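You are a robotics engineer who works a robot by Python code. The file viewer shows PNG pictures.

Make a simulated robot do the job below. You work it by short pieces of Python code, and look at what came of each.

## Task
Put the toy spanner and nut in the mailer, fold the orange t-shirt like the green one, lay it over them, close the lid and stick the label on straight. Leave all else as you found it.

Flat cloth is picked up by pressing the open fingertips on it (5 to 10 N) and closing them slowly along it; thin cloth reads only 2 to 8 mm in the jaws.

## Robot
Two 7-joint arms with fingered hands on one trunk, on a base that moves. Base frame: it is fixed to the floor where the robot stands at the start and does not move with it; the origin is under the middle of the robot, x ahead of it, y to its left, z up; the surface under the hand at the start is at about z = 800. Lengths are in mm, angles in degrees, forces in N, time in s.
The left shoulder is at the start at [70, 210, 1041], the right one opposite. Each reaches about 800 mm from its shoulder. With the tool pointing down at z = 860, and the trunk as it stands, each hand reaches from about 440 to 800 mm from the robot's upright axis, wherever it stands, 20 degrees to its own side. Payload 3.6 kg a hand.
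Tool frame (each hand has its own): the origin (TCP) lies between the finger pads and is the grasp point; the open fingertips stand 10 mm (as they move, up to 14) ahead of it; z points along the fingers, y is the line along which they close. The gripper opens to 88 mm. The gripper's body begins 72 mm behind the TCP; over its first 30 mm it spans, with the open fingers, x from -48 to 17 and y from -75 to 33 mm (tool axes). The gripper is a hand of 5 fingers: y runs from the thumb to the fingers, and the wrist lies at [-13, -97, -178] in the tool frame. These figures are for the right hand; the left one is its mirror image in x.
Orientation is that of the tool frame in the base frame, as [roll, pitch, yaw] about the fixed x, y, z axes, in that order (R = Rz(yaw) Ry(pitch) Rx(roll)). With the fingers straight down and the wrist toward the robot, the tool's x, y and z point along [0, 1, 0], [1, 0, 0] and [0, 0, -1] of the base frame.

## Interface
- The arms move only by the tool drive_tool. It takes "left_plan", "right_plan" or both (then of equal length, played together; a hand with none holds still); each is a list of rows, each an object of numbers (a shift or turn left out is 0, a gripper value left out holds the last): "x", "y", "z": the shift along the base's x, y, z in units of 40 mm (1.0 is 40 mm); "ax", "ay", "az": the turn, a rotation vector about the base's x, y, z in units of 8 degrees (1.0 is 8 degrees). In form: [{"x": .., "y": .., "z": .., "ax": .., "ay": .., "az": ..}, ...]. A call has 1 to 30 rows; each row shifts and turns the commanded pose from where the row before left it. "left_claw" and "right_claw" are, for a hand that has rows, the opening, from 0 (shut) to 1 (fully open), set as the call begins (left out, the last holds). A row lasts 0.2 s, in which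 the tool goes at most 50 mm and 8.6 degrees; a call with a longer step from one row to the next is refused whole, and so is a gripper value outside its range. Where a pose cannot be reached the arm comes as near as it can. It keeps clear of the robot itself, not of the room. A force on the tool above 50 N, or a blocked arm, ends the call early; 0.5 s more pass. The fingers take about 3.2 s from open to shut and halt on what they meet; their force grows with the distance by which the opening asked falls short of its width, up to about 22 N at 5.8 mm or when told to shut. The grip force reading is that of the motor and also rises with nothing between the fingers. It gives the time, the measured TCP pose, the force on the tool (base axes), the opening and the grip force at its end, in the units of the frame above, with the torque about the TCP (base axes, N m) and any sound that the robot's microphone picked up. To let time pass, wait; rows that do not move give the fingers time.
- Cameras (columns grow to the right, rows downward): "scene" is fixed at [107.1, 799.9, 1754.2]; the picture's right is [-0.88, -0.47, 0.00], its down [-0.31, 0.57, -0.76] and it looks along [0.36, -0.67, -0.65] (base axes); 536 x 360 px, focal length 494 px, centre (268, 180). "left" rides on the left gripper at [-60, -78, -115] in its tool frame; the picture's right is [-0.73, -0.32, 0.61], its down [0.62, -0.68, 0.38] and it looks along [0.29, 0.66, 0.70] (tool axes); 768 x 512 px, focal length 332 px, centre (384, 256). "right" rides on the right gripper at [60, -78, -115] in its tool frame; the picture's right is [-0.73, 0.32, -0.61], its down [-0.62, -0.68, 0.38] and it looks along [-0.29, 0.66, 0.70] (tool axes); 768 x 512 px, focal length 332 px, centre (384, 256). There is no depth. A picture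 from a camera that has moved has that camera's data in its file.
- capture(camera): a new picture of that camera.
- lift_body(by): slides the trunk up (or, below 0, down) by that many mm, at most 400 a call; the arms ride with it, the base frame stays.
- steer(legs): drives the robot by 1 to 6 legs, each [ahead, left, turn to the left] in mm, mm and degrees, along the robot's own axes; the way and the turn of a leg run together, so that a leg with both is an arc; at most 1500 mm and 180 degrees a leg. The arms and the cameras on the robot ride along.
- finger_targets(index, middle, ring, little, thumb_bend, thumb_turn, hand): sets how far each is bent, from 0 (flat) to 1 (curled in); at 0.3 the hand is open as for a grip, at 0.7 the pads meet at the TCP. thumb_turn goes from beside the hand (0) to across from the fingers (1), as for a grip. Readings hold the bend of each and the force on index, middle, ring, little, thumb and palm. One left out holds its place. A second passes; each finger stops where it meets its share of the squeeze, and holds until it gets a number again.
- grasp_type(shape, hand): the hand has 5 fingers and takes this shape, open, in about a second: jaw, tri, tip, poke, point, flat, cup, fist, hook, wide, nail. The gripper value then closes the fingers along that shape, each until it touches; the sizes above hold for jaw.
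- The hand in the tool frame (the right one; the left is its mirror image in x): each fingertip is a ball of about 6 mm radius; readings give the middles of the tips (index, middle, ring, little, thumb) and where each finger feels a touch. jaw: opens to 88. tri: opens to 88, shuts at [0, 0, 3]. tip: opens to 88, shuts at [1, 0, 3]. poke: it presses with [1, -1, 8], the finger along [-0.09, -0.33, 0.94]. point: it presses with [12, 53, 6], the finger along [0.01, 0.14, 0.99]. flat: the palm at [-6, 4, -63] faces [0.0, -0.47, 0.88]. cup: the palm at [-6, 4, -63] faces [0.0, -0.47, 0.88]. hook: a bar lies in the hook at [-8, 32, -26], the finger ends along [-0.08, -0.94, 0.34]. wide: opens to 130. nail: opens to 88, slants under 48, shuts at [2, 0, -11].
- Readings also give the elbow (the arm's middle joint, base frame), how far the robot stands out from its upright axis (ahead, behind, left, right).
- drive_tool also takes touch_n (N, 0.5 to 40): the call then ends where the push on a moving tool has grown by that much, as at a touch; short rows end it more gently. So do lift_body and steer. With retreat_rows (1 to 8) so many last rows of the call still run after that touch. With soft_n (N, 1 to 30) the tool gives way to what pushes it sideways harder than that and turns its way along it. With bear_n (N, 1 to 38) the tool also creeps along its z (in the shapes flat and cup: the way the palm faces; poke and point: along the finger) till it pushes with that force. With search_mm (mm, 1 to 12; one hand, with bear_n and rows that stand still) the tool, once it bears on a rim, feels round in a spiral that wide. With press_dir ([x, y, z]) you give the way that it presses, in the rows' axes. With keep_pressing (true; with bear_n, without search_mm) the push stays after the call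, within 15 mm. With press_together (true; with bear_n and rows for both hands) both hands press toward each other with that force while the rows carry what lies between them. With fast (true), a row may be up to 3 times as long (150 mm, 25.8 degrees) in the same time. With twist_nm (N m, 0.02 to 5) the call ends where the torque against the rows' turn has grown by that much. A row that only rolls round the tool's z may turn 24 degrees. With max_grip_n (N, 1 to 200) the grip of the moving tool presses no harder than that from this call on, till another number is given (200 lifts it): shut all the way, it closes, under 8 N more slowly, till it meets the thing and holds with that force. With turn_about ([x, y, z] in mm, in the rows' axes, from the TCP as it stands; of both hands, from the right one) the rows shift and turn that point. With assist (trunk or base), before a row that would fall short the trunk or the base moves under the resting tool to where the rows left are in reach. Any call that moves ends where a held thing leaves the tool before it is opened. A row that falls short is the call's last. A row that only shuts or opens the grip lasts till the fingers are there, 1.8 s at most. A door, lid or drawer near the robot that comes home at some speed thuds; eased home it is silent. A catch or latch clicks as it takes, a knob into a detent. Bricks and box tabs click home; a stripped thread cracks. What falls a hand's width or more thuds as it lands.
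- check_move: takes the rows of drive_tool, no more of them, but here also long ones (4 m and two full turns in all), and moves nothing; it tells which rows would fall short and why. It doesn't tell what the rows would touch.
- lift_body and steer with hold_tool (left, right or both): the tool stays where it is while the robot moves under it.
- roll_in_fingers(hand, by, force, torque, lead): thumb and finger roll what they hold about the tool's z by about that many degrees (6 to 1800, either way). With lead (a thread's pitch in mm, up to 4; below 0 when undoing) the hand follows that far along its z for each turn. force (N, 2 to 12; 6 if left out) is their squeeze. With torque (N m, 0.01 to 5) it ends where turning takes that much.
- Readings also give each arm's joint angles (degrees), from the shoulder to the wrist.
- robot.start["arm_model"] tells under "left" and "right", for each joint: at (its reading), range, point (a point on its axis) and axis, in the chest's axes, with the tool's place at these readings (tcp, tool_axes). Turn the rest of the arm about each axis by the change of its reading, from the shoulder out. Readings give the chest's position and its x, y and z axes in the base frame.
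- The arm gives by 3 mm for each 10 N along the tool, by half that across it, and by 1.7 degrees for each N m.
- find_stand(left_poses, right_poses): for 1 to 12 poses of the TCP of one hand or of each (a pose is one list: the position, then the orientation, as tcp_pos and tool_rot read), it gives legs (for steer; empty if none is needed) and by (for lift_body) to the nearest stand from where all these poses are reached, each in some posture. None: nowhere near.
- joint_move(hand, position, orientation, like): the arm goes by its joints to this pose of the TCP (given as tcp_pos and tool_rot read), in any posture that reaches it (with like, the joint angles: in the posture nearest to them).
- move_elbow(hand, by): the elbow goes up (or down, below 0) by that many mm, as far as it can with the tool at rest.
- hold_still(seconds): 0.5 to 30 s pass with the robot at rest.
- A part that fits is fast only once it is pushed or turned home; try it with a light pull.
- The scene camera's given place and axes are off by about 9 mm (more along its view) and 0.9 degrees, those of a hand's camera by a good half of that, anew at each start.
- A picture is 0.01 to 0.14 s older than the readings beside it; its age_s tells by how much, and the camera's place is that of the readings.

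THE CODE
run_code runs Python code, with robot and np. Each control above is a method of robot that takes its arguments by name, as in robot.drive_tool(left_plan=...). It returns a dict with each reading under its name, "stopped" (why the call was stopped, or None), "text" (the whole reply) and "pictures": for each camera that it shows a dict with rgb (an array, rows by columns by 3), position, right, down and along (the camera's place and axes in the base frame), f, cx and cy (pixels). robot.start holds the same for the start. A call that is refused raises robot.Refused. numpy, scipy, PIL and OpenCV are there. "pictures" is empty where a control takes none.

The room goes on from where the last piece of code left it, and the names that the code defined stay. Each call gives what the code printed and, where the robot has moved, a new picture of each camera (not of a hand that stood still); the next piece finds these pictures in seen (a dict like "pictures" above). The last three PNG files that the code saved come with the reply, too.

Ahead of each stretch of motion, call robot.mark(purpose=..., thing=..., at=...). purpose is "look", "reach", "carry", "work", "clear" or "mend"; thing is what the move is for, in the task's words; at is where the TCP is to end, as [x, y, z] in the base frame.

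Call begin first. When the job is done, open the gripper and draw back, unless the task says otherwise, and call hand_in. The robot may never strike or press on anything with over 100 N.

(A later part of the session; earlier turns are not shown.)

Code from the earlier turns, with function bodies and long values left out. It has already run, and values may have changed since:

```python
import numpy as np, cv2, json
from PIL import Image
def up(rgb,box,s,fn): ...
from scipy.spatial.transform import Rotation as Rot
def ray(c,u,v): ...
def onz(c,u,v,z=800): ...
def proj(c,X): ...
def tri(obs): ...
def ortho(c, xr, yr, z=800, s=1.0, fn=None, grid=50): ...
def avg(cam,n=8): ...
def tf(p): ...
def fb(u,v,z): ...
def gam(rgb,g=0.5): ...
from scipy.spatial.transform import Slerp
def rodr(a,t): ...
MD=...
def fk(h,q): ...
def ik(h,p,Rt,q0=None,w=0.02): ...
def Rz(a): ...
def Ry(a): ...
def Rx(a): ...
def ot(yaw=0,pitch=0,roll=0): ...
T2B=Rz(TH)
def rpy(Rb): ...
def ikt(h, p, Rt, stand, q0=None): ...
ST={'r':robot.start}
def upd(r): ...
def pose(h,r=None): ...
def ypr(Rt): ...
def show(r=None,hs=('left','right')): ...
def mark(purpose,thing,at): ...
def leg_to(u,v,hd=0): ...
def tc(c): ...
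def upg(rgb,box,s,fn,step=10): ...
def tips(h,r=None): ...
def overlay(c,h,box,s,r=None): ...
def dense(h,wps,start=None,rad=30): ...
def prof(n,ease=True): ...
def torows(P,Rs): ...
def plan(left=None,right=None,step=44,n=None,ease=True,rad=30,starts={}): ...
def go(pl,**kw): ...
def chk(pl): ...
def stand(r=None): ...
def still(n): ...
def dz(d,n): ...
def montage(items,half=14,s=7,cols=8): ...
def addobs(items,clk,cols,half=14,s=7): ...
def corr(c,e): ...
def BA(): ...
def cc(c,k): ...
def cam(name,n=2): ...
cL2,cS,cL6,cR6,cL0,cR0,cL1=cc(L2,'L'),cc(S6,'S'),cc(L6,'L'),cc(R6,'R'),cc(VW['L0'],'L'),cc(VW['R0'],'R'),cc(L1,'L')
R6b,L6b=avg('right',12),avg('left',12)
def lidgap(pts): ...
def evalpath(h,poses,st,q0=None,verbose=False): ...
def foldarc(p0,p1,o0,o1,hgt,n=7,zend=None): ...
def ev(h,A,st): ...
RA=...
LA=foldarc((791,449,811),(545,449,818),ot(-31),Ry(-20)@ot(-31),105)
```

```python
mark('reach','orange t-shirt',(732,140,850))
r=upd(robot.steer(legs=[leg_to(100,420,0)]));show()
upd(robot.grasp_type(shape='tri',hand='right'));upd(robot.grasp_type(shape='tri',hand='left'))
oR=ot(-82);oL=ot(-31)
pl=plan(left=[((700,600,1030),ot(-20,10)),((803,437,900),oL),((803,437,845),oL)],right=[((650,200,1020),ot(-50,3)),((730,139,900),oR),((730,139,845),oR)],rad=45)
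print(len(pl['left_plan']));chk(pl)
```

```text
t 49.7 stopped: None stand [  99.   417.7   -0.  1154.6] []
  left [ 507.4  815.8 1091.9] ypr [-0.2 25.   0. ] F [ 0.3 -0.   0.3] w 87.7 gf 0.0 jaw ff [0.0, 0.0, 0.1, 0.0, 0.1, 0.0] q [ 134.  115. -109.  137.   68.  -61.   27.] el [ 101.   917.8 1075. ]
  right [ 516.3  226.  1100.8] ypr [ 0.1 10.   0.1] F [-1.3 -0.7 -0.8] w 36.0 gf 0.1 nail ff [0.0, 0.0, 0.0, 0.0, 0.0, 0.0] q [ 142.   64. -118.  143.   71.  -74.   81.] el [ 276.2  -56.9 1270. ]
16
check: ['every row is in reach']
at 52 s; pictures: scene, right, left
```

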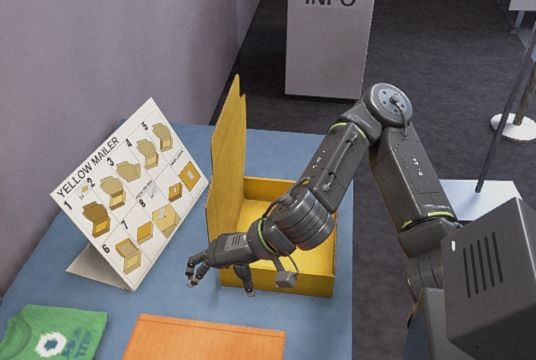

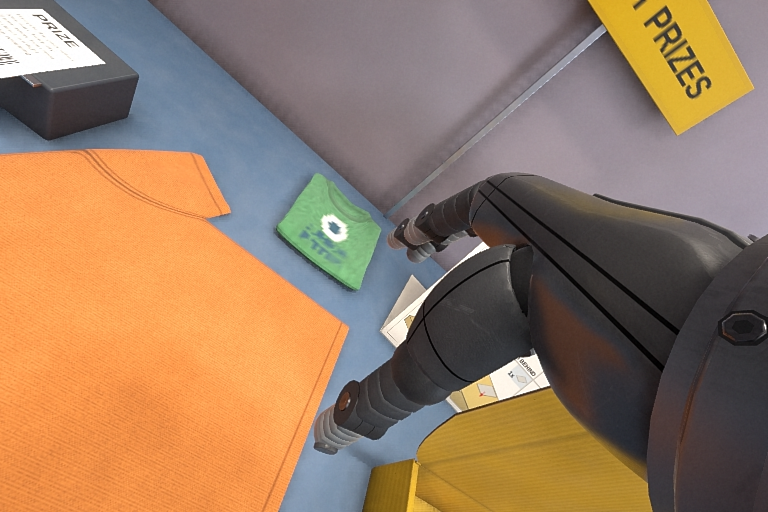

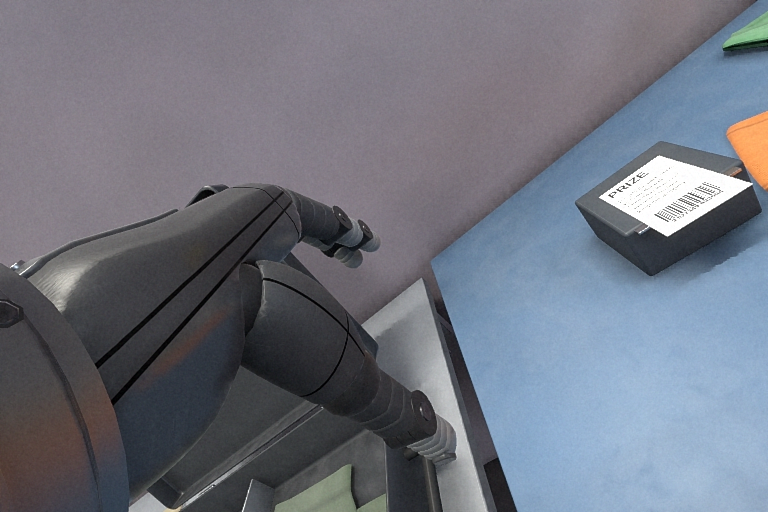

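```python
L7,R7=cam('left',6),cam('right',6)
r=go(pl,left_claw=0.40,right_claw=0.38)
print(tips('left'),tips('right'),r['right_fingertips'])
def tipview(h,c,ctr,z=803,half=90,s=4,idx=(0,1,4),r=None):
    a=ortho(c,(ctr[0]-half,ctr[0]+half),(ctr[1]-half,ctr[1]+half),z=z,s=s,grid=20)
    for X in tips(h,r)[list(idx)]: cv2.circle(a,(int((ctr[1]+half-X[1])*s),int((ctr[0]+half-X[0])*s)),int(6*s),(0,255,0),1)
    return a
L8,R8=cam('left'),cam('right')
Image.fromarray(np.hstack([tipview('left',L8,(790,430)),tipview('right',R8,(720,150))])).save('a.png')
```

```text
t 56.1 stopped: None stand [ 102.6  417.3   -0.  1154.8] []
  left [802.6 437.9 845.1] ypr [-30.9  -0.   -0.2] F [ 0.9 -0.5  3.1] w 35.0 gf 0.0 tri ff [0.0, 0.0, 0.0, 0.0, 0.0, 0.0] q [  83.    5. -109.   39.   98.  -35.    4.] el [ 472.4  628.3 1108. ]
  right [729.7 139.1 845.6] ypr [-81.8  -0.    0. ] F [-3.1 -0.  -1.3] w 33.2 gf 0.2 tri ff [0.0, 0.1, 0.0, 0.1, 0.1, 0.0] q [  97.   18. -136.   60.   87.  -76.  126.] el [ 466.1  131.5 1170. ]
  >> ["left joints allow a turn about the tool's z of: [0.0, -60.0]", "right joints allow a turn about the tool's z of: [10.0, -90.0]"]
[[819.2 420.1 842.2]
 [826.1 432.1 842.1]
 [808.  459.2 892.3]
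 [812.2 466.7 896.5]
 [781.9 451.1 842.8]] [[741.1 118.  842. ]
 [725.3 115.9 842.6]
 [708.3 142.  892.5]
 [698.7 141.5 897.7]
 [726.2 163.4 842.2]] [[8.3, 22.5, 3.6], [-7.7, 22.4, 3.0], [-20.8, -5.9, -46.9], [-30.3, -6.8, -52.1], [0.0, -24.5, 3.4]]
at 56 s; pictures: scene, right, left, a.png
```

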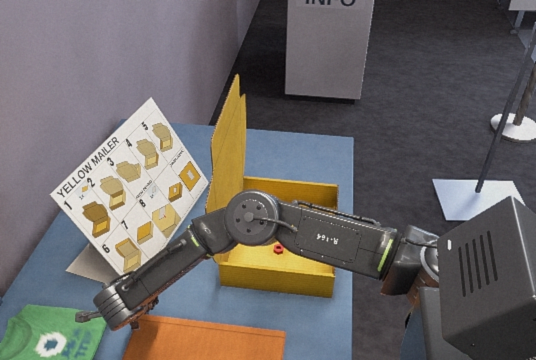

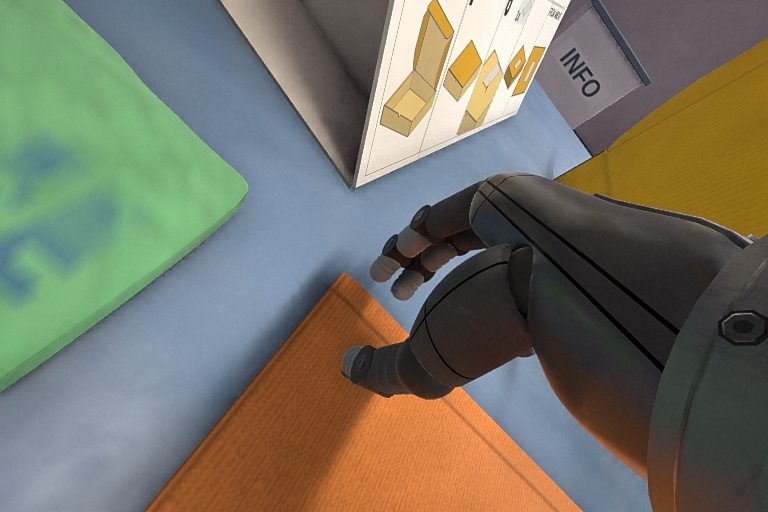

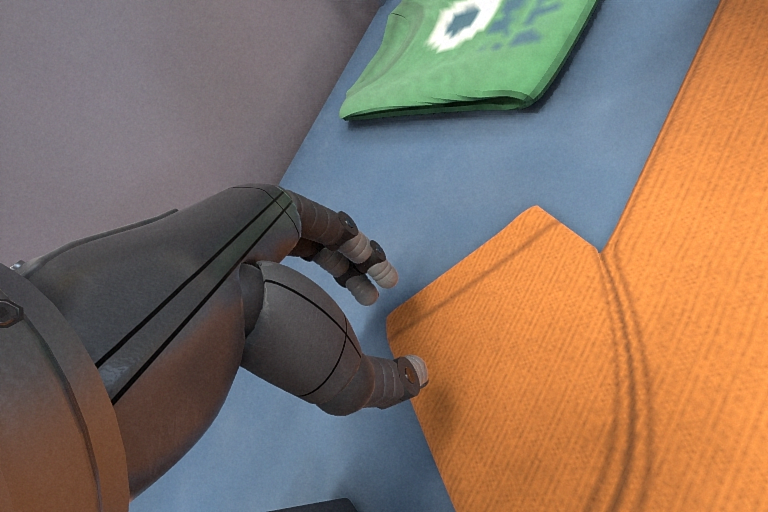

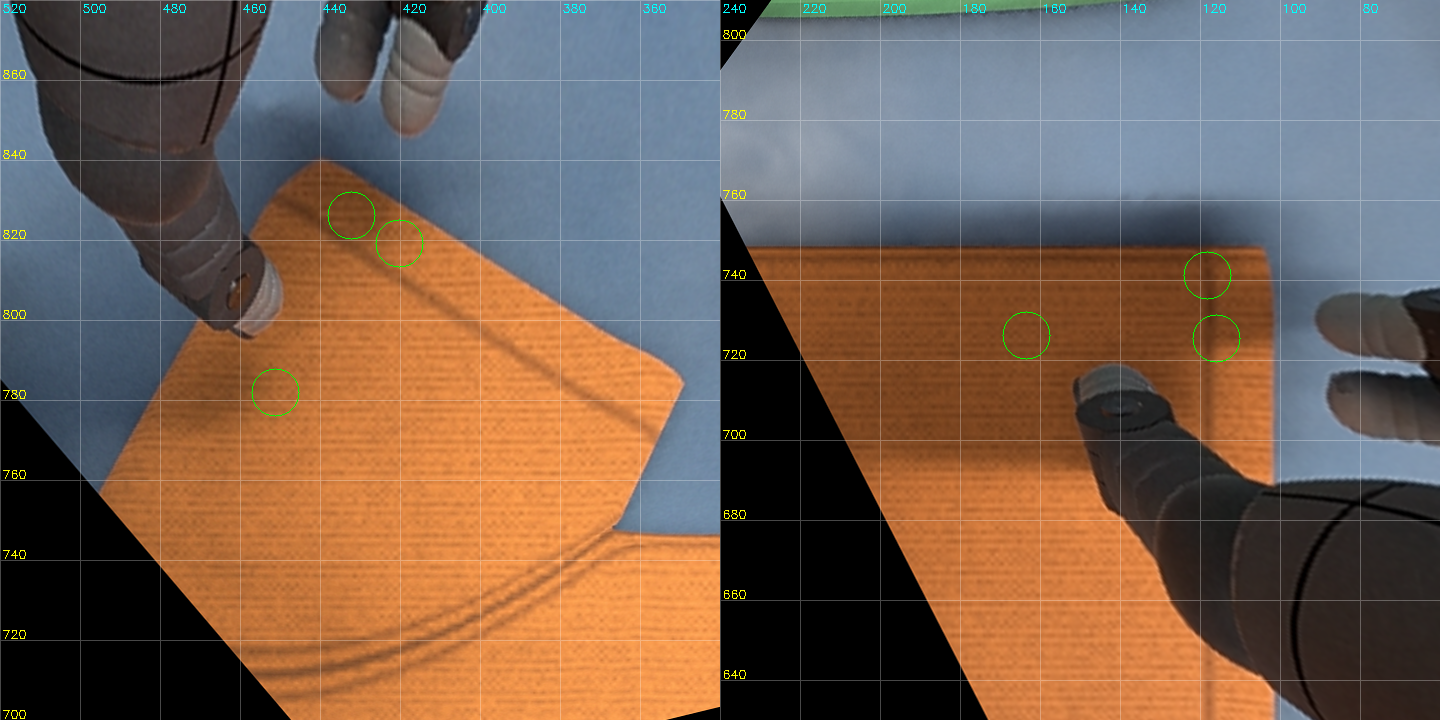

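```python
mark('reach','orange t-shirt',(731,136,810))
r=go(plan(left=[((802.6,437.9,811.5),oL)],right=[((731,136.5,811.5),oR)],step=13))
r=go(dict(left_plan=still(5),right_plan=still(5)),bear_n=8)
print(tips('left')[[0,1,4]],tips('right')[[0,1,4]])
```

```text
t 57.4 stopped: None stand [ 102.3  417.2   -0.  1154.8] []
  left [802.8 437.6 812. ] ypr [-31.   -0.    0.4] F [ 0.5 -1.2  3.8] w 35.0 gf 0.1 tri ff [0.1, 0.0, 0.0, 0.0, 0.0, 0.0] q [  78.    2. -106.   31.   99.  -34.   -2.] el [ 467.4  608.8 1083. ]
  right [730.9 137.  811.8] ypr [-81.9  -0.    0. ] F [-2.2 -0.   1.3] w 33.5 gf 0.1 tri ff [0.1, 0.0, 0.0, 0.0, 0.0, 0.1] q [  92.   16. -136.   54.   85.  -73.  126.] el [ 467.9  139.4 1143. ]
  >> ["left joints allow a turn about the tool's z of: [0.0, 0.0]", "right joints allow a turn about the tool's z of: [20.0, -90.0]"]
t 58.8 stopped: None stand [ 100.4  417.6   -0.  1154.9] []
  left [802.4 437.8 810.3] ypr [-31.    0.1   0.4] F [ 0.5 -0.8  8.1] w 35.6 gf 0.2 tri ff [0.0, 0.0, 0.1, 0.1, 0.0, 0.0] q [  77.    1. -106.   29.   99.  -34.   -4.] el [ 466.1  605.1 1080. ]
  right [730.8 136.6 811.2] ypr [-82.3   0.1   0. ] F [-2.6 -0.   7. ] w 34.1 gf 0.1 tri ff [0.0, 0.0, 0.0, 0.0, 0.0, 0.0] q [  91.   16. -136.   53.   85.  -74.  125.] el [ 468.6  141.3 1140. ]
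  >> ["left joints allow a turn about the tool's z of: [0.0, 0.0]", "right joints allow a turn about the tool's z of: [20.0, -90.0]"]
[[819.3 420.4 806.5]
 [826.  431.9 807.4]
 [781.8 451.  808. ]] [[740.4 114.1 808.3]
 [726.6 113.3 807.5]
 [728.2 159.4 809.3]]
at 59 s; pictures: scene, right, left
```

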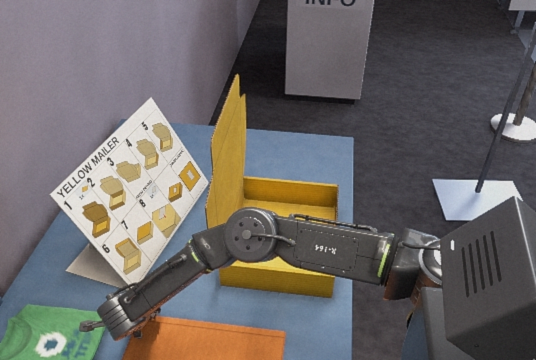

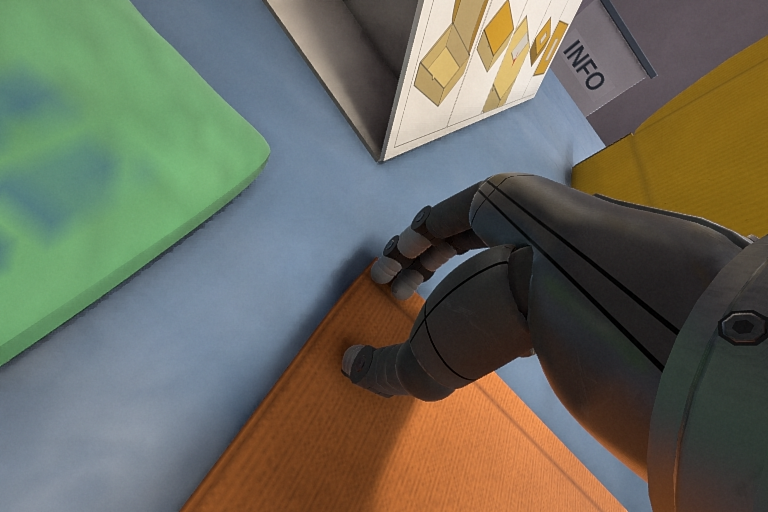

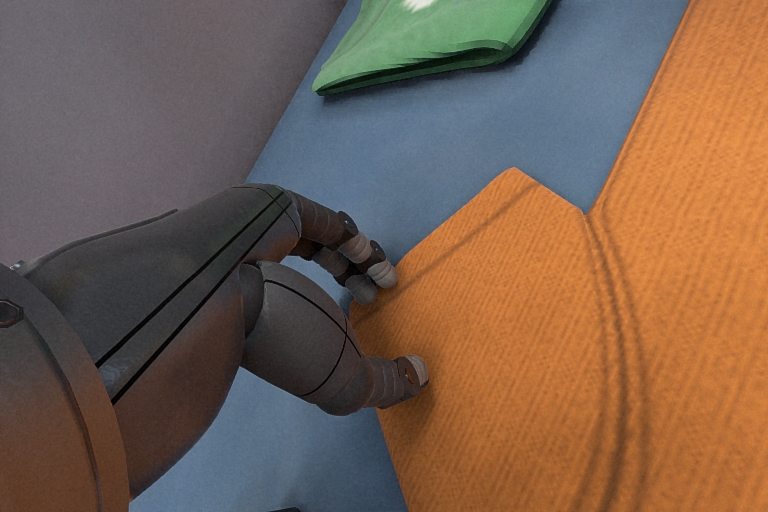

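```python
def lin(d,n): 
    b=T2B@np.array(d,float)/40/n
    return [dict(x=float(b[0]),y=float(b[1]),z=float(b[2])) for _ in range(n)]
mark('work','orange t-shirt',(729,150,811))
r=go(dict(left_plan=lin(-14*oL[:,1],6)+still(3),right_plan=lin(-13*oR[:,1],6)+still(3)),left_claw=0,right_claw=0,bear_n=9,max_grip_n=200)
print(tips('left')[[0,1,4]],tips('right')[[0,1,4]])
```

```text
t 61.3 stopped: None stand [ 100.2  417.6   -0.  1154.8] []
  left [790.1 444.6 810.7] ypr [-31.    0.1   0.4] F [ 1.5 -0.3  8.9] w 0.0 gf 21.5 tri ff [0.0, 0.0, 0.0, 0.0, 0.1, 0.1] q [  80.    6. -110.   41.   94.  -32.    6.] el [ 469.7  635.7 1091. ]
  right [728.9 149.7 811.8] ypr [-82.4   0.1   0. ] F [-2.  -1.6  8. ] w 0.0 gf 22.0 tri ff [0.1, 0.1, 0.0, 0.0, 0.0, 0.0] q [  91.   15. -135.   54.   85.  -75.  126.] el [ 469.7  147.2 1140. ]
  >> ["left joints allow a turn about the tool's z of: [0.0, 0.0]", "right joints allow a turn about the tool's z of: [10.0, -90.0]"]
[[786.7 435.7 807.8]
 [795.9 450.1 807.5]
 [783.  448.7 807.1]] [[735.5 152.  809.9]
 [723.2 143.3 808. ]
 [724.6 157.1 808.7]]
at 61 s; pictures: scene, right, left
```

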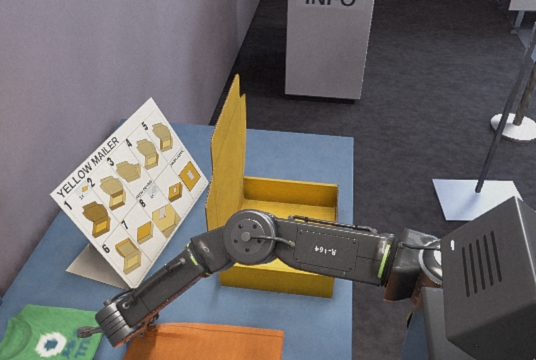

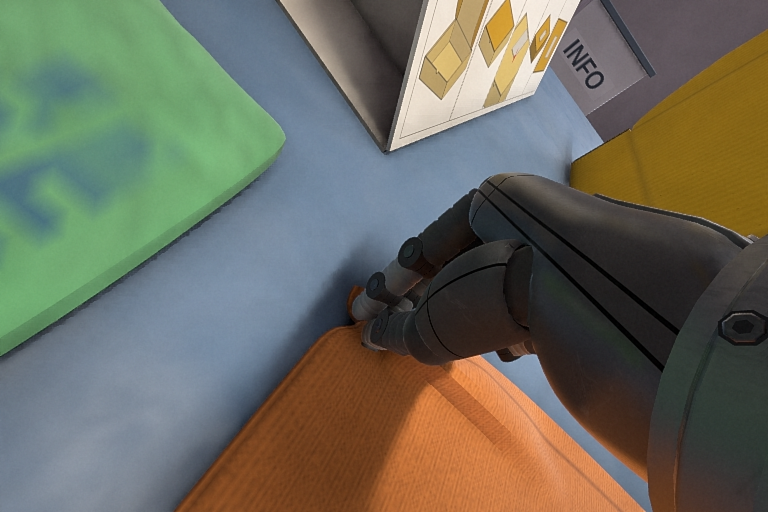

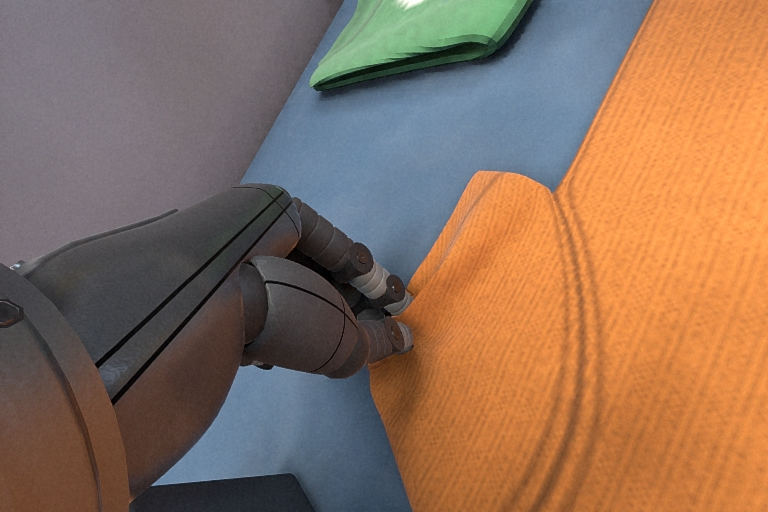

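```python
pL,oLc=pose('left');pR,oRc=pose('right')
LA=foldarc(pL,(552,446,820),oLc,Ry(-22)@ot(-25),98,n=17)
RA=foldarc(pR,(602,149,818),oRc,Ry(-8)@ot(-68),52,n=17)
def arcrows(A,i,j,h):
    p,o=pose(h);P=np.array([p]+[a[0] for a in A[i+1:j+1]]);Rs=np.array([o]+[a[1] for a in A[i+1:j+1]]);return torows(P,Rs)
chk(dict(left_plan=arcrows(LA,0,16,'left'),right_plan=arcrows(RA,0,16,'right')))
mark('work','orange t-shirt',(602,149,818))
r=go(dict(left_plan=arcrows(LA,0,5,'left'),right_plan=arcrows(RA,0,5,'right')))
```

```text
check: ['every row is in reach']
t 64.5 stopped: None stand [ 102.5  417.2   -0.  1155.8] []
  left [737.  445.3 890.4] ypr [-29.2   6.1   3. ] F [ 1.5 -0.5  3. ] w 0.0 gf 21.5 tri ff [0.0, 0.1, 0.0, 0.0, 0.1, 0.1] q [  97.   21. -119.   82.   60.  -33.   55.] el [ 463.6  712.4 1177. ]
  right [701.2 149.7 851.7] ypr [-77.8   0.6   2.2] F [-1.8  0.2 -0.9] w 0.0 gf 21.2 tri ff [0.0, 0.1, 0.0, 0.0, 0.0, 0.0] q [ 102.   23. -136.   76.   80.  -75.  135.] el [ 456.5  105.2 1193. ]
  >> ["left joints allow a turn about the tool's z of: [10.0, -100.0]", "right joints allow a turn about the tool's z of: [30.0, -90.0]"]
at 64 s; pictures: scene, right, left
```

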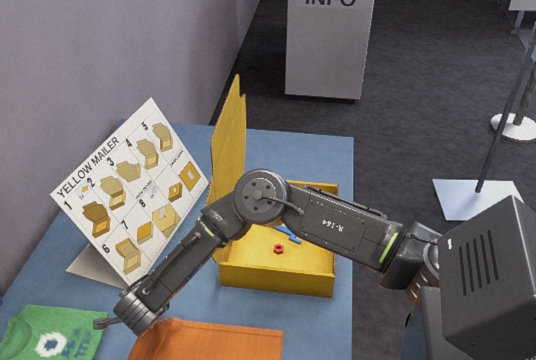

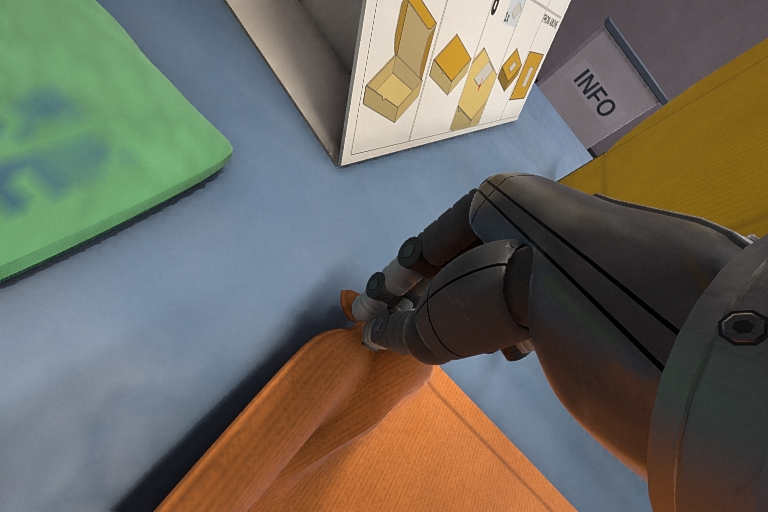

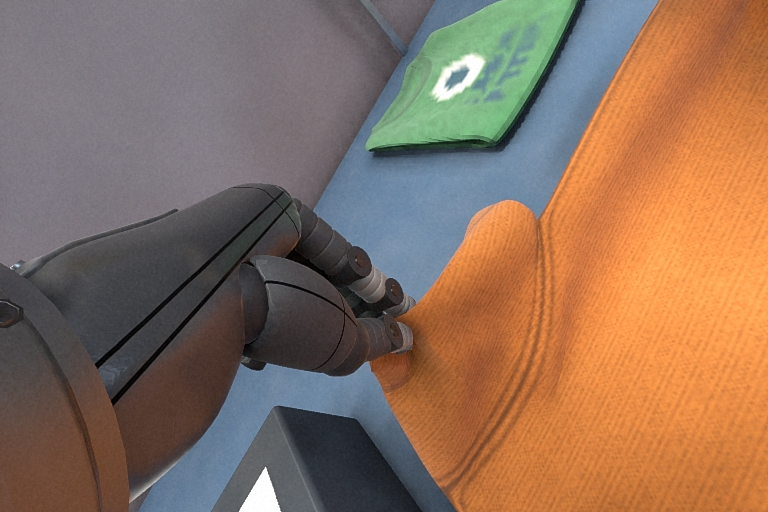

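```python
r=go(dict(left_plan=arcrows(LA,5,16,'left'),right_plan=arcrows(RA,5,16,'right')))
def both(z=806,fn='a.png',ur=(300,860),vr=(50,650),s=1.3):
    l,rr=cam('left'),cam('right')
    Image.fromarray(np.hstack([ortho(c,ur,vr,z=z,s=s) for c in (l,rr)])).save(fn);return l,rr
L9,R9=both()
```

```text
t 67.2 stopped: None stand [ 100.9  417.3   -0.  1154.8] []
  left [551.3 445.7 820.9] ypr [-26.8  19.9  10.2] F [ 0.6 -0.6  5.8] w 0.0 gf 21.9 tri ff [0.0, 0.0, 0.0, 0.0, 0.0, 0.0] q [  80.   29. -122.  123.   -2.  -74.   98.] el [ 441.7  754.4 1090. ]
  right [600.8 149.1 819.2] ypr [-68.    3.1   7.6] F [-1.3 -0.3  0.9] w 0.0 gf 21.2 tri ff [0.1, 0.0, 0.1, 0.1, 0.0, 0.1] q [ 105.   32. -144.  109.   57.  -74.  159.] el [ 432.7   57.5 1203. ]
  >> ["left joints allow a turn about the tool's z of: [80.0, -10.0]", "right joints allow a turn about the tool's z of: [30.0, -100.0]"]
at 67 s; pictures: scene, right, left, a.png
```

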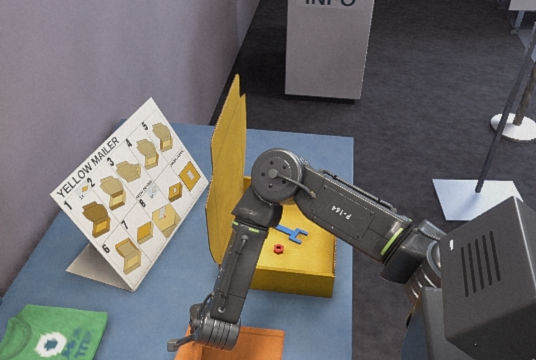

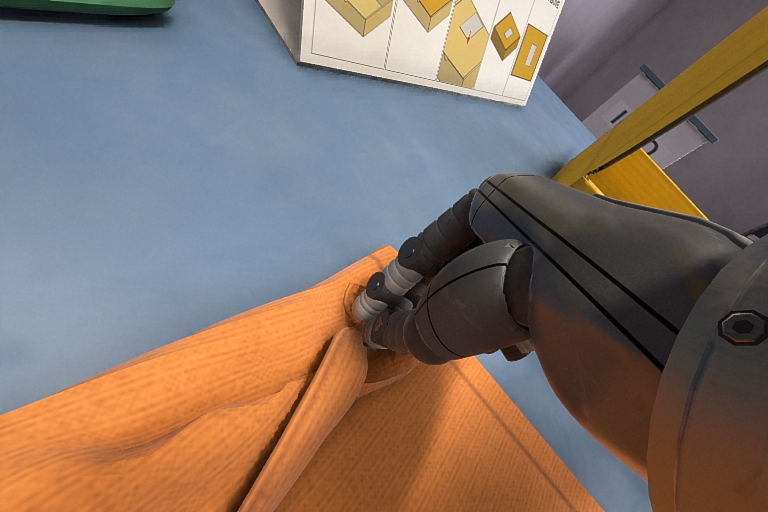

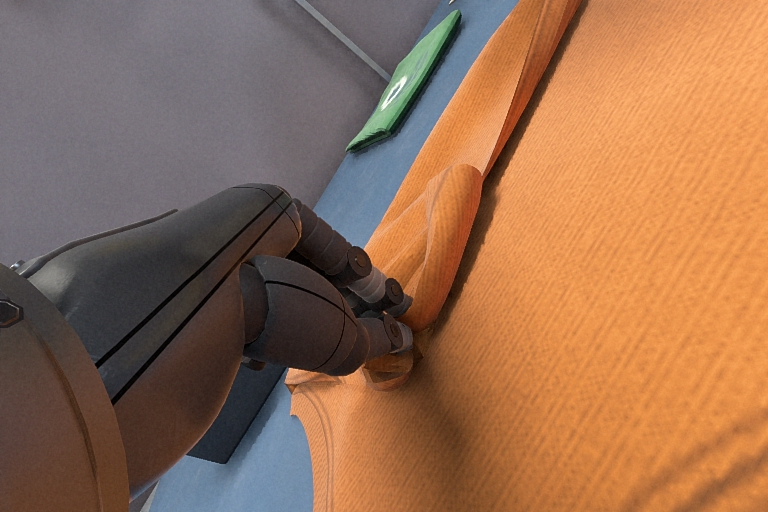

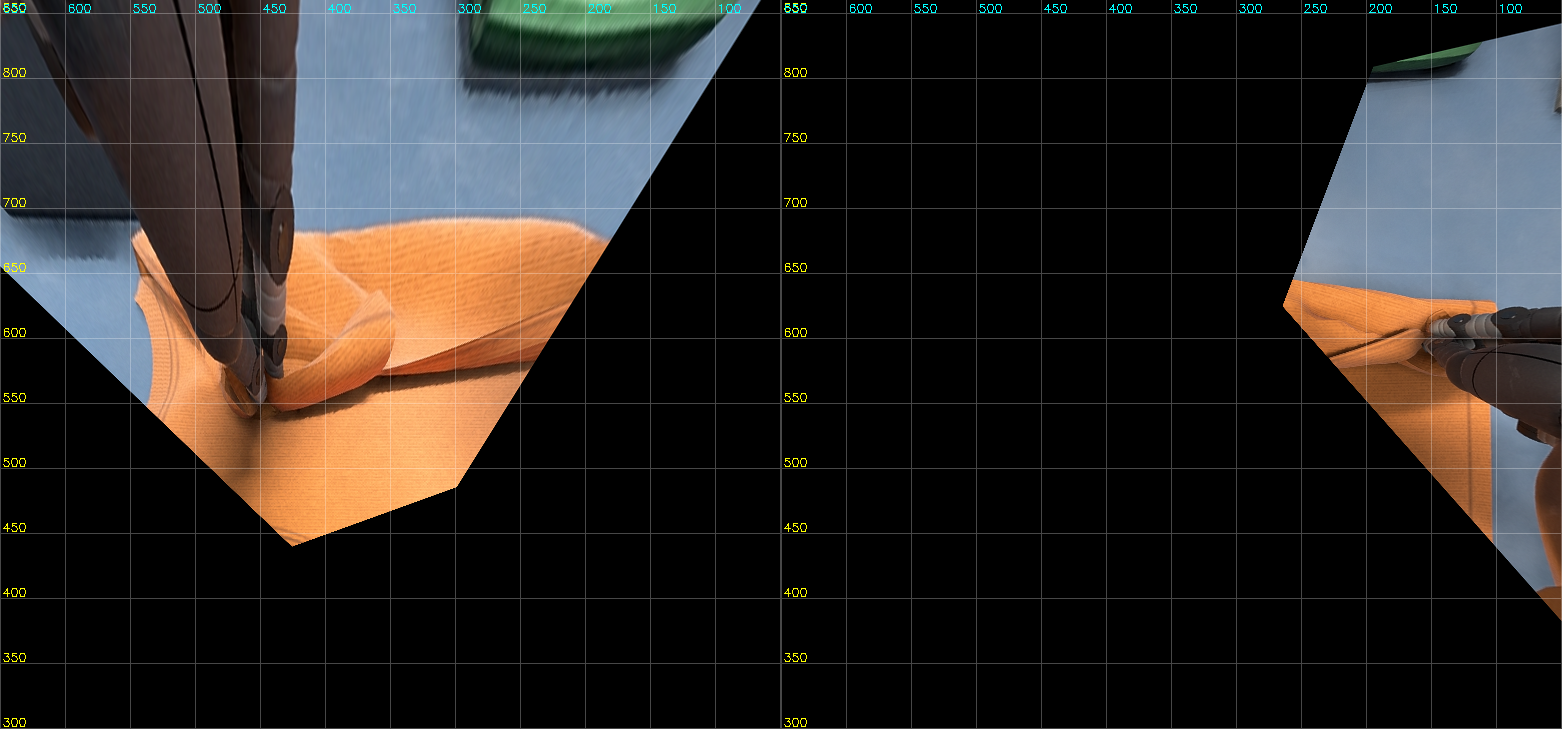

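```python
upg(gam(R9['rgb'],.8),(0,200,600,512),2,'a.png',50)
upg(gam(L9['rgb'],.8),(250,0,650,450),2,'b.png',50)
qR=ST['r']['right_joint angles'];qL=ST['r']['left_joint angles']
for st in [(100,417,0,1155),(0,417,0,1155),(-90,417,0,1155),(-90,417,0,1060)]:
    q=qR
    print(st)
    for yaw,tilt in [(-68,8),(-75,25),(-80,45),(-80,60),(-80,75)]:
        q,e=ikt('right',(630,149,850),Ry(-tilt)@ot(yaw),st,q);print('  R',tilt,np.round(q),round(e,1))
    q=qL
    for tilt in (22,45,60):
        q,e=ikt('left',(570,446,835),Ry(-tilt)@ot(-25),st,q);print('  L',tilt,np.round(q),round(e,1))
```

```text
(100, 417, 0, 1155)
  R 8 [ 106.   34. -139.  104.   61.  -76.  150.] 0.0
  R 25 [ 103.   36. -138.  110.   46.  -81.  172.] 3.8
  R 45 [  78.   55. -113.  114.   14.  -81.  172.] 43.1
  R 60 [ -2.   7. -12. 112. -51. -63. 121.] 0.0
  R 75 [ -7.   2.  -8. 106. -71. -47. 144.] 0.0
  L 22 [  64.   36. -101.  121.   -1.  -70.   79.] 0.0
  L 45 [ 25.  34. -73. 118. -43. -60.  64.] 0.0
  L 60 [ 13.  30. -65. 110. -72. -51.  74.] 0.0
(0, 417, 0, 1155)
  R 8 [  97.   26. -130.   75.   65.  -72.  131.] 0.0
  R 25 [  94.   30. -128.   84.   48.  -75.  156.] 0.0
  R 45 [  81.   38. -114.   90.   23.  -81.  172.] 8.9
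  R 60 [ 21.  19. -29.  90. -40. -71. 136.] 0.0
  R 75 [ 12.   3. -10.  85. -70. -48. 148.] 0.0
  L 22 [  72.   30. -102.  101.    8.  -54.   77.] 0.0
  L 45 [ 49.  31. -87. 101. -33. -56.  79.] 0.0
  L 60 [ 35.  28. -76.  94. -62. -52.  85.] 0.0
(-90, 417, 0, 1155)
  R 8 [  81.    9. -112.   25.   65.  -67.  101.] 0.0
  R 25 [  82.   19. -112.   50.   47.  -68.  135.] 0.0
  R 45 [ 54.  23. -61.  61.  -5. -74. 140.] 0.0
  R 60 [ 37.  11. -28.  62. -43. -60. 140.] 0.0
  R 75 [ 32.   1. -11.  56. -77. -45. 160.] 0.0
  L 22 [  74.   22. -101.   77.   17.  -39.   69.] 0.0
  L 45 [ 57.  24. -88.  79. -30. -44.  85.] 0.0
  L 60 [ 48.  21. -83.  73. -61. -46.  99.] 0.0
(-90, 417, 0, 1060)
  R 8 [  96.   14. -124.   40.   77.  -72.  103.] 0.0
  R 25 [  98.   21. -123.   59.   61.  -70.  134.] 0.0
  R 45 [  92.   29. -114.   72.   35.  -75.  159.] 0.0
  R 60 [ 58.  30. -64.  76. -10. -79. 149.] 0.1
  R 75 [ 36.  13. -26.  74. -50. -60. 145.] 0.0
  L 22 [ 85.  26. -99.  86.  31. -45.  62.] 0.0
  L 45 [ 67.  28. -87.  92. -13. -49.  73.] 0.0
  L 60 [ 55.  27. -80.  89. -42. -48.  81.] 0.0
at 67 s; pictures: a.png, b.png
```

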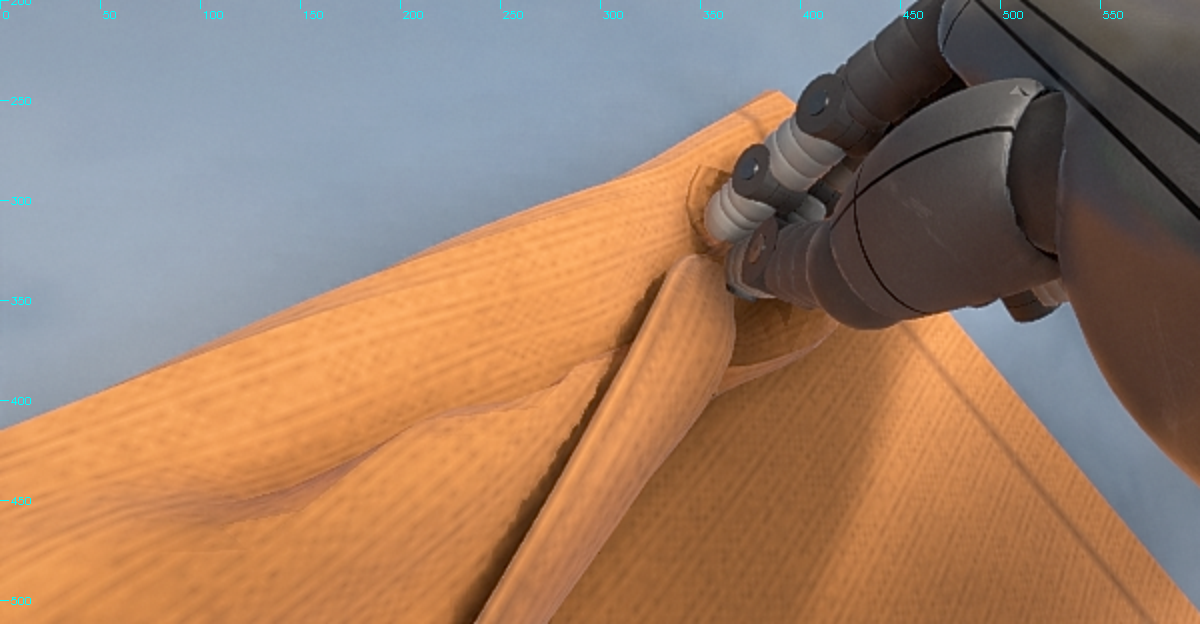

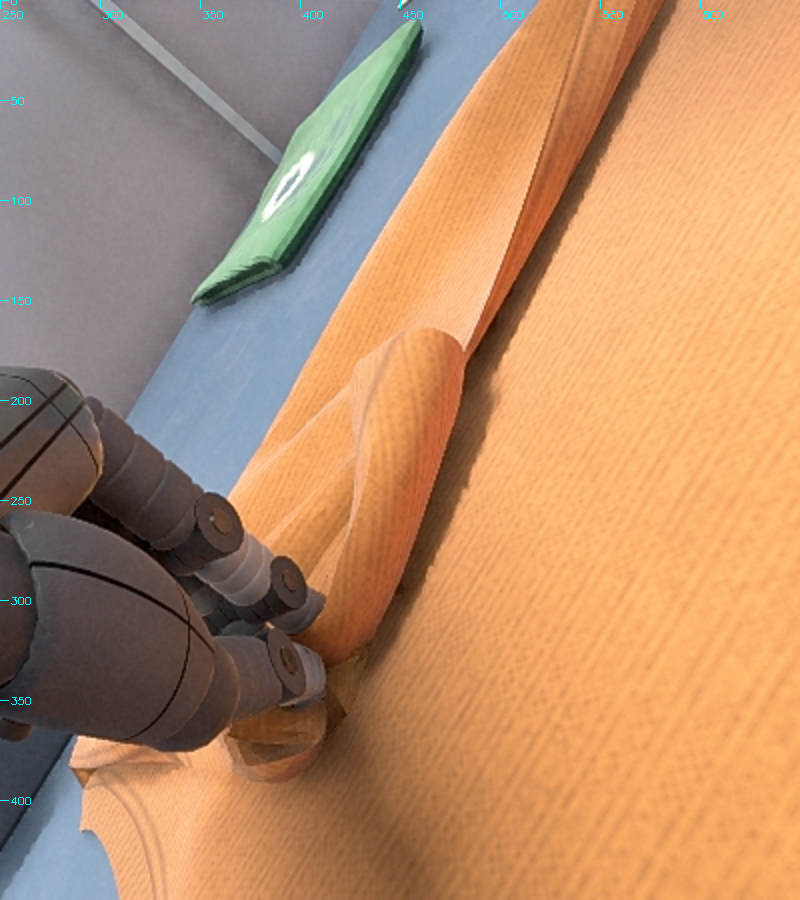

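```python
mark('mend','orange t-shirt',(620,149,836))
r=upd(robot.steer(legs=[leg_to(-80,417,0)],hold_tool='both'));show()
for tR in (65,55,45):
    pl=plan(left=[((610,446,885),Ry(-28)@ot(-27)),((672,446,910),Ry(-34)@ot(-28)),((625,446,895),Ry(-38)@ot(-28)),((572,446,828),Ry(-40)@ot(-28))],
            right=[((635,149,850),Ry(-20)@ot(-72)),((678,149,864),Ry(-tR*.6)@ot(-78)),((650,149,860),Ry(-tR*.85)@ot(-80)),((620,149,836),Ry(-tR)@ot(-80))],step=26,rad=20)
    print(tR,len(pl['left_plan']));c=chk(pl)
    if 'every row' in c['text']:break
```

```text
t 71.5 stopped: None stand [ -82.4  417.7   -0.  1154.6] []
  left [548.  446.2 819.8] ypr [-26.9  19.7  10.1] F [ 0.6 -0.2  3.5] w 0.0 gf 22.5 tri ff [0.1, 0.0, 0.0, 0.0, 0.0, 0.1] q [  84.   21. -119.   85.   11.  -41.   91.] el [ 276.7  713.4 1110. ]
  right [598.3 149.7 818.5] ypr [-68.    3.    7.6] F [-3.4 -0.7  0.5] w 0.0 gf 22.3 tri ff [0.1, 0.0, 0.0, 0.1, 0.1, 0.0] q [  90.   16. -134.   52.   74.  -63.  122.] el [ 284.5  144.4 1135. ]
65 15
check: ['every row is in reach']
at 72 s; pictures: scene, left
```

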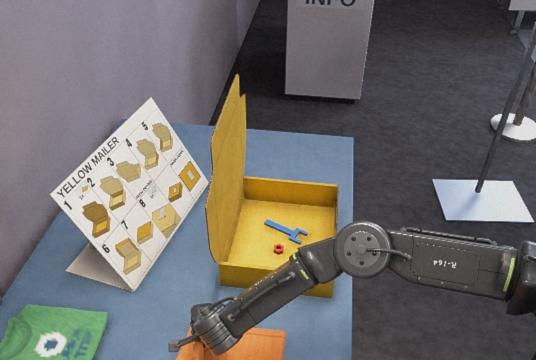

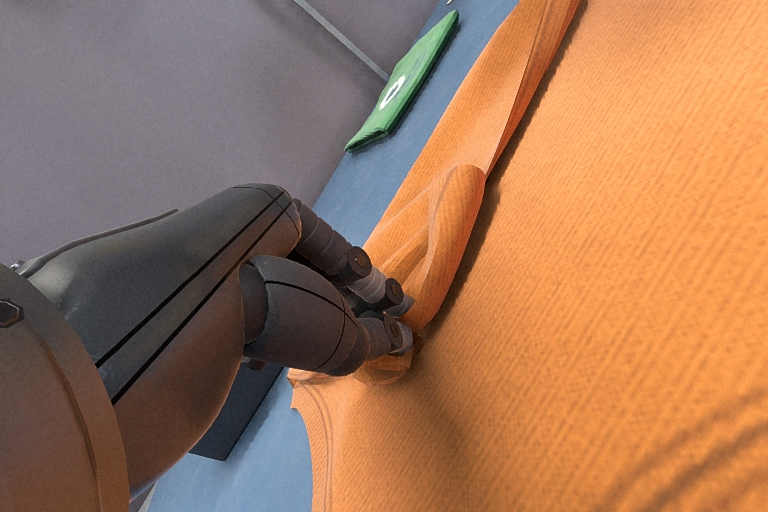

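```python
PS=ST['ps'];print(PS['right'][0],PS['left'][0])
k=8
r=go({h:v[:k] for h,v in pl.items()})
L10,R10=both()
```

```text
[[598.3 149.7 818.5]
 [602.8 149.6 822.4]
 [612.6 149.4 830.8]
 [625.6 149.2 841.9]
 [637.3 149.  850.2]
 [647.2 149.  854. ]
 [656.8 149.  857.1]
 [666.4 149.  860.2]
 [674.2 149.  862.9]
 [672.  149.  863.1]
 [664.4 149.  862.1]
 [656.9 149.  861. ]
 [647.8 149.  857.5]
 [635.  149.  848. ]
 [624.8 149.  839.8]
 [620.  149.  836. ]] [[548.  446.2 819.8]
 [553.4 446.1 825.4]
 [564.8 446.1 837.4]
 [580.  446.1 853.4]
 [595.2 446.  869.4]
 [611.7 446.  883.6]
 [631.1 446.  893.5]
 [651.5 446.  901.8]
 [662.6 446.  906.6]
 [650.9 446.  903.3]
 [630.8 446.  895.2]
 [614.5 446.  881.6]
 [600.8 446.  864.4]
 [587.1 446.  847.1]
 [576.8 446.  834.1]
 [572.  446.  828. ]]
t 74.4 stopped: None stand [ -81.5  417.5   -0.  1154.4] []
  left [663.2 445.4 906.5] ypr [-32.9  29.5  17.8] F [1.8 0.3 2.3] w 0.0 gf 21.2 tri ff [0.1, 0.0, 0.0, 0.0, 0.1, 0.0] q [  87.   14. -115.   61.   10.  -26.   85.] el [ 287.3  675.5 1126. ]
  right [674.2 149.  862.2] ypr [-80.3   7.4  37.5] F [-1.8 -1.7 -0.8] w 0.0 gf 21.5 tri ff [0.1, 0.0, 0.0, 0.0, 0.0, 0.0] q [  83.   15. -120.   43.   45.  -60.  150.] el [ 282.2  152.7 1104. ]
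  >> ["left joints allow a turn about the tool's z of: [60.0, -80.0]", "right joints allow a turn about the tool's z of: [20.0, -100.0]"]
at 74 s; pictures: scene, right, left, a.png
```

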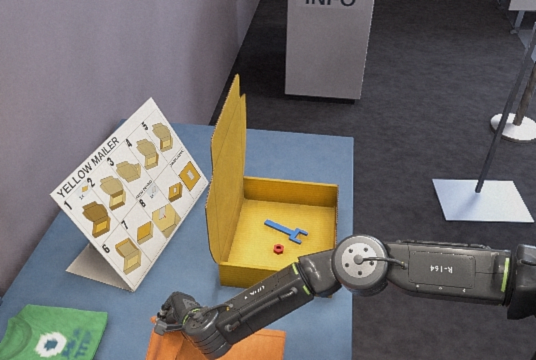

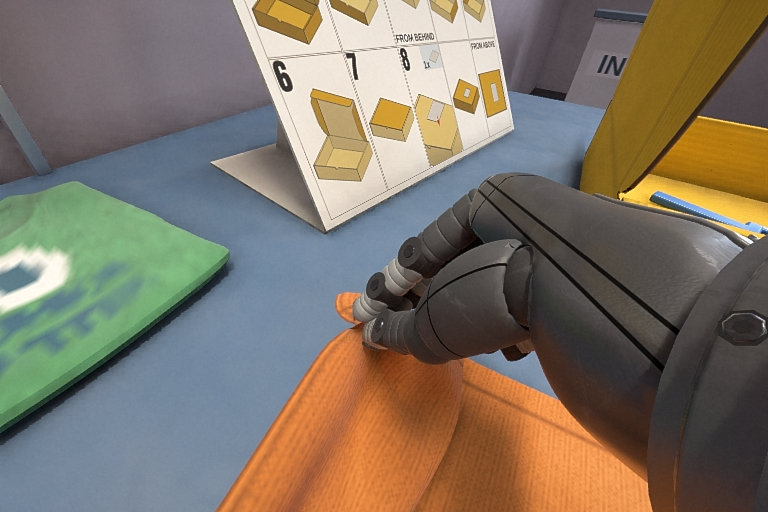

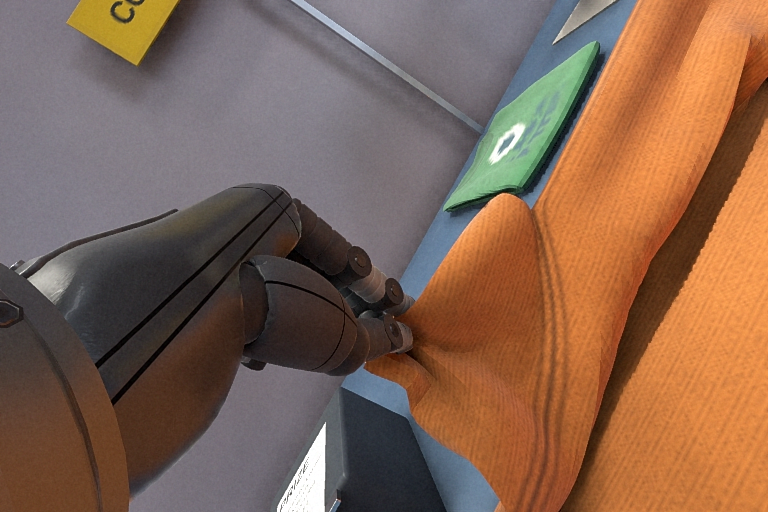

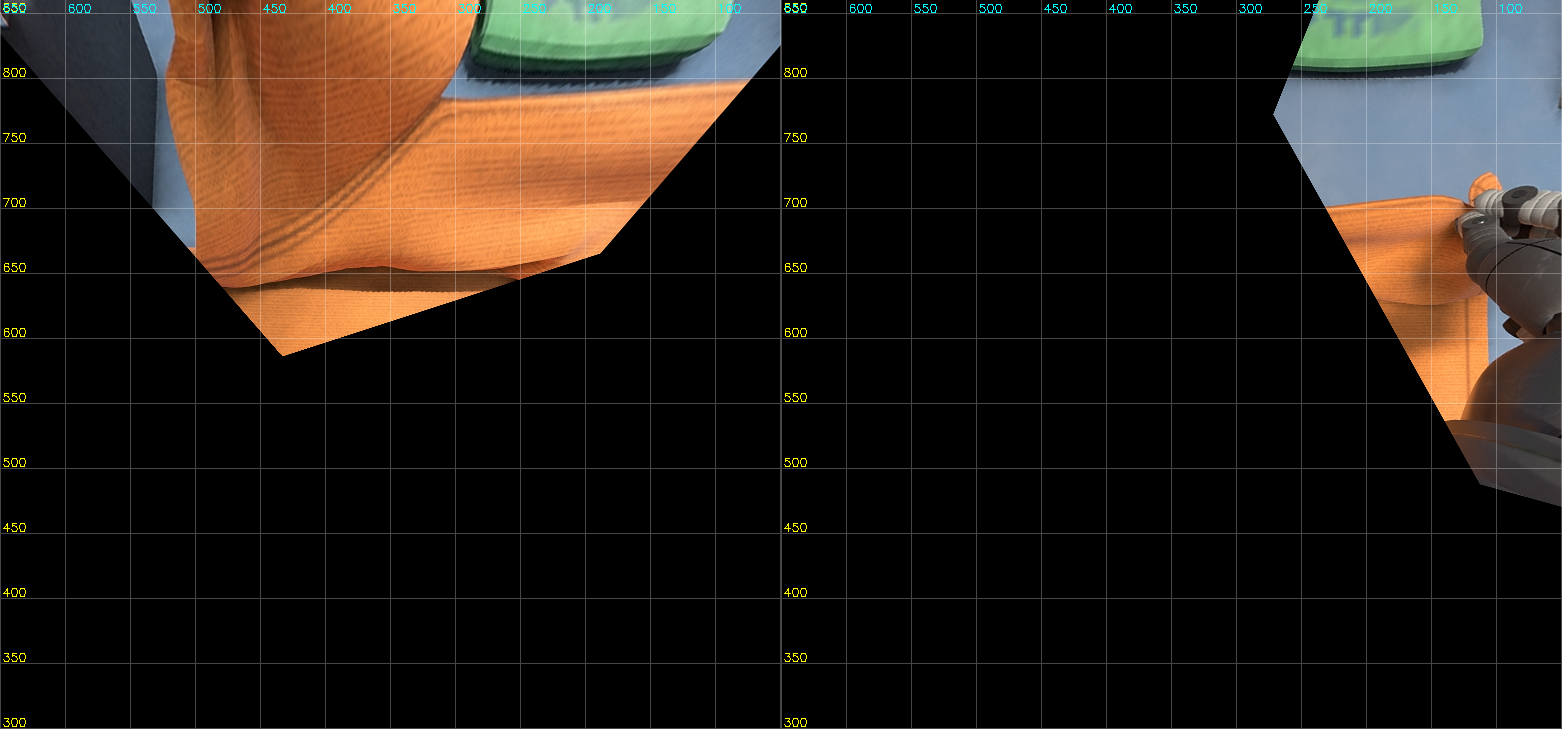

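```python
for uL,uR in [(738,716),(730,712),(720,706)]:
    pl=plan(left=[((uL,446,905+(738-uL)*.6),Ry(-42)@ot(-28))],right=[((uR,149,857+(716-uR)*.8),Ry(-50)@ot(-78))],step=24)
    print(uL,uR,len(pl['left_plan']));c=chk(pl)
    if 'every row' in c['text']:break
```

```text
738 716 5
check: ['left hand would fall short: row 5 (row 5: the arm is stretched; short by 12.0 mm and 1.0 degrees; the last pose is in reach with the trunk moved by -50.0 mm; with assist the robot looks for a place from which the rows are in reach)', 'right hand would fall short: row 4, 5 (row 4: the arm is stretched; short by 7.0 mm and 2.0 degrees; the last pose is in reach with the trunk moved by -50.0 mm; with assist the robot looks for a place from which the rows are in reach)']
730 712 3
check: ['right hand would fall short: row 3 (row 3: the arm is stretched; short by 6.0 mm and 2.0 degrees; the last pose is in reach with the trunk moved by -50.0 mm; with assist the robot looks for a place from which the rows are in reach)']
720 706 3
check: ['every row is in reach']
at 74 s; pictures: scene
```

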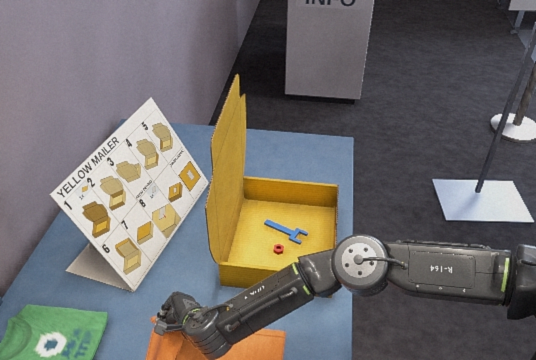

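```python
pl=plan(left=[((740,446,909),Ry(-42)@ot(-28))],right=[((716,149,857),Ry(-50)@ot(-78))],step=24)
r=go(pl,assist='trunk')
L10,R10=both()
```

```text
t 80.0 stopped: None stand [ -81.5  417.2   -0.  1104.4] []
  left [740.3 445.6 909.1] ypr [-35.2  36.3  22.5] F [ 0.9 -0.1  2.5] w 0.0 gf 21.9 tri ff [0.0, 0.0, 0.1, 0.0, 0.0, 0.0] q [  83.   -3. -114.   21.    8.   -6.   85.] el [ 284.9  586.9 1056. ]
  right [716.6 148.8 857.7] ypr [-82.1   9.2  49.2] F [-1.6 -2.2 -0.5] w 0.0 gf 21.9 tri ff [0.0, 0.0, 0.0, 0.0, 0.0, 0.0] q [  81.   10. -116.   29.   36.  -54.  154.] el [ 284.3  181.7 1045. ]
  >> ["left joints allow a turn about the tool's z of: [0.0, -30.0]", "right joints allow a turn about the tool's z of: [10.0, -90.0]", 'moved under the tool (ahead, left, up): [0.0, 0.0, -50.0]']
at 80 s; pictures: scene, right, left, a.png
```

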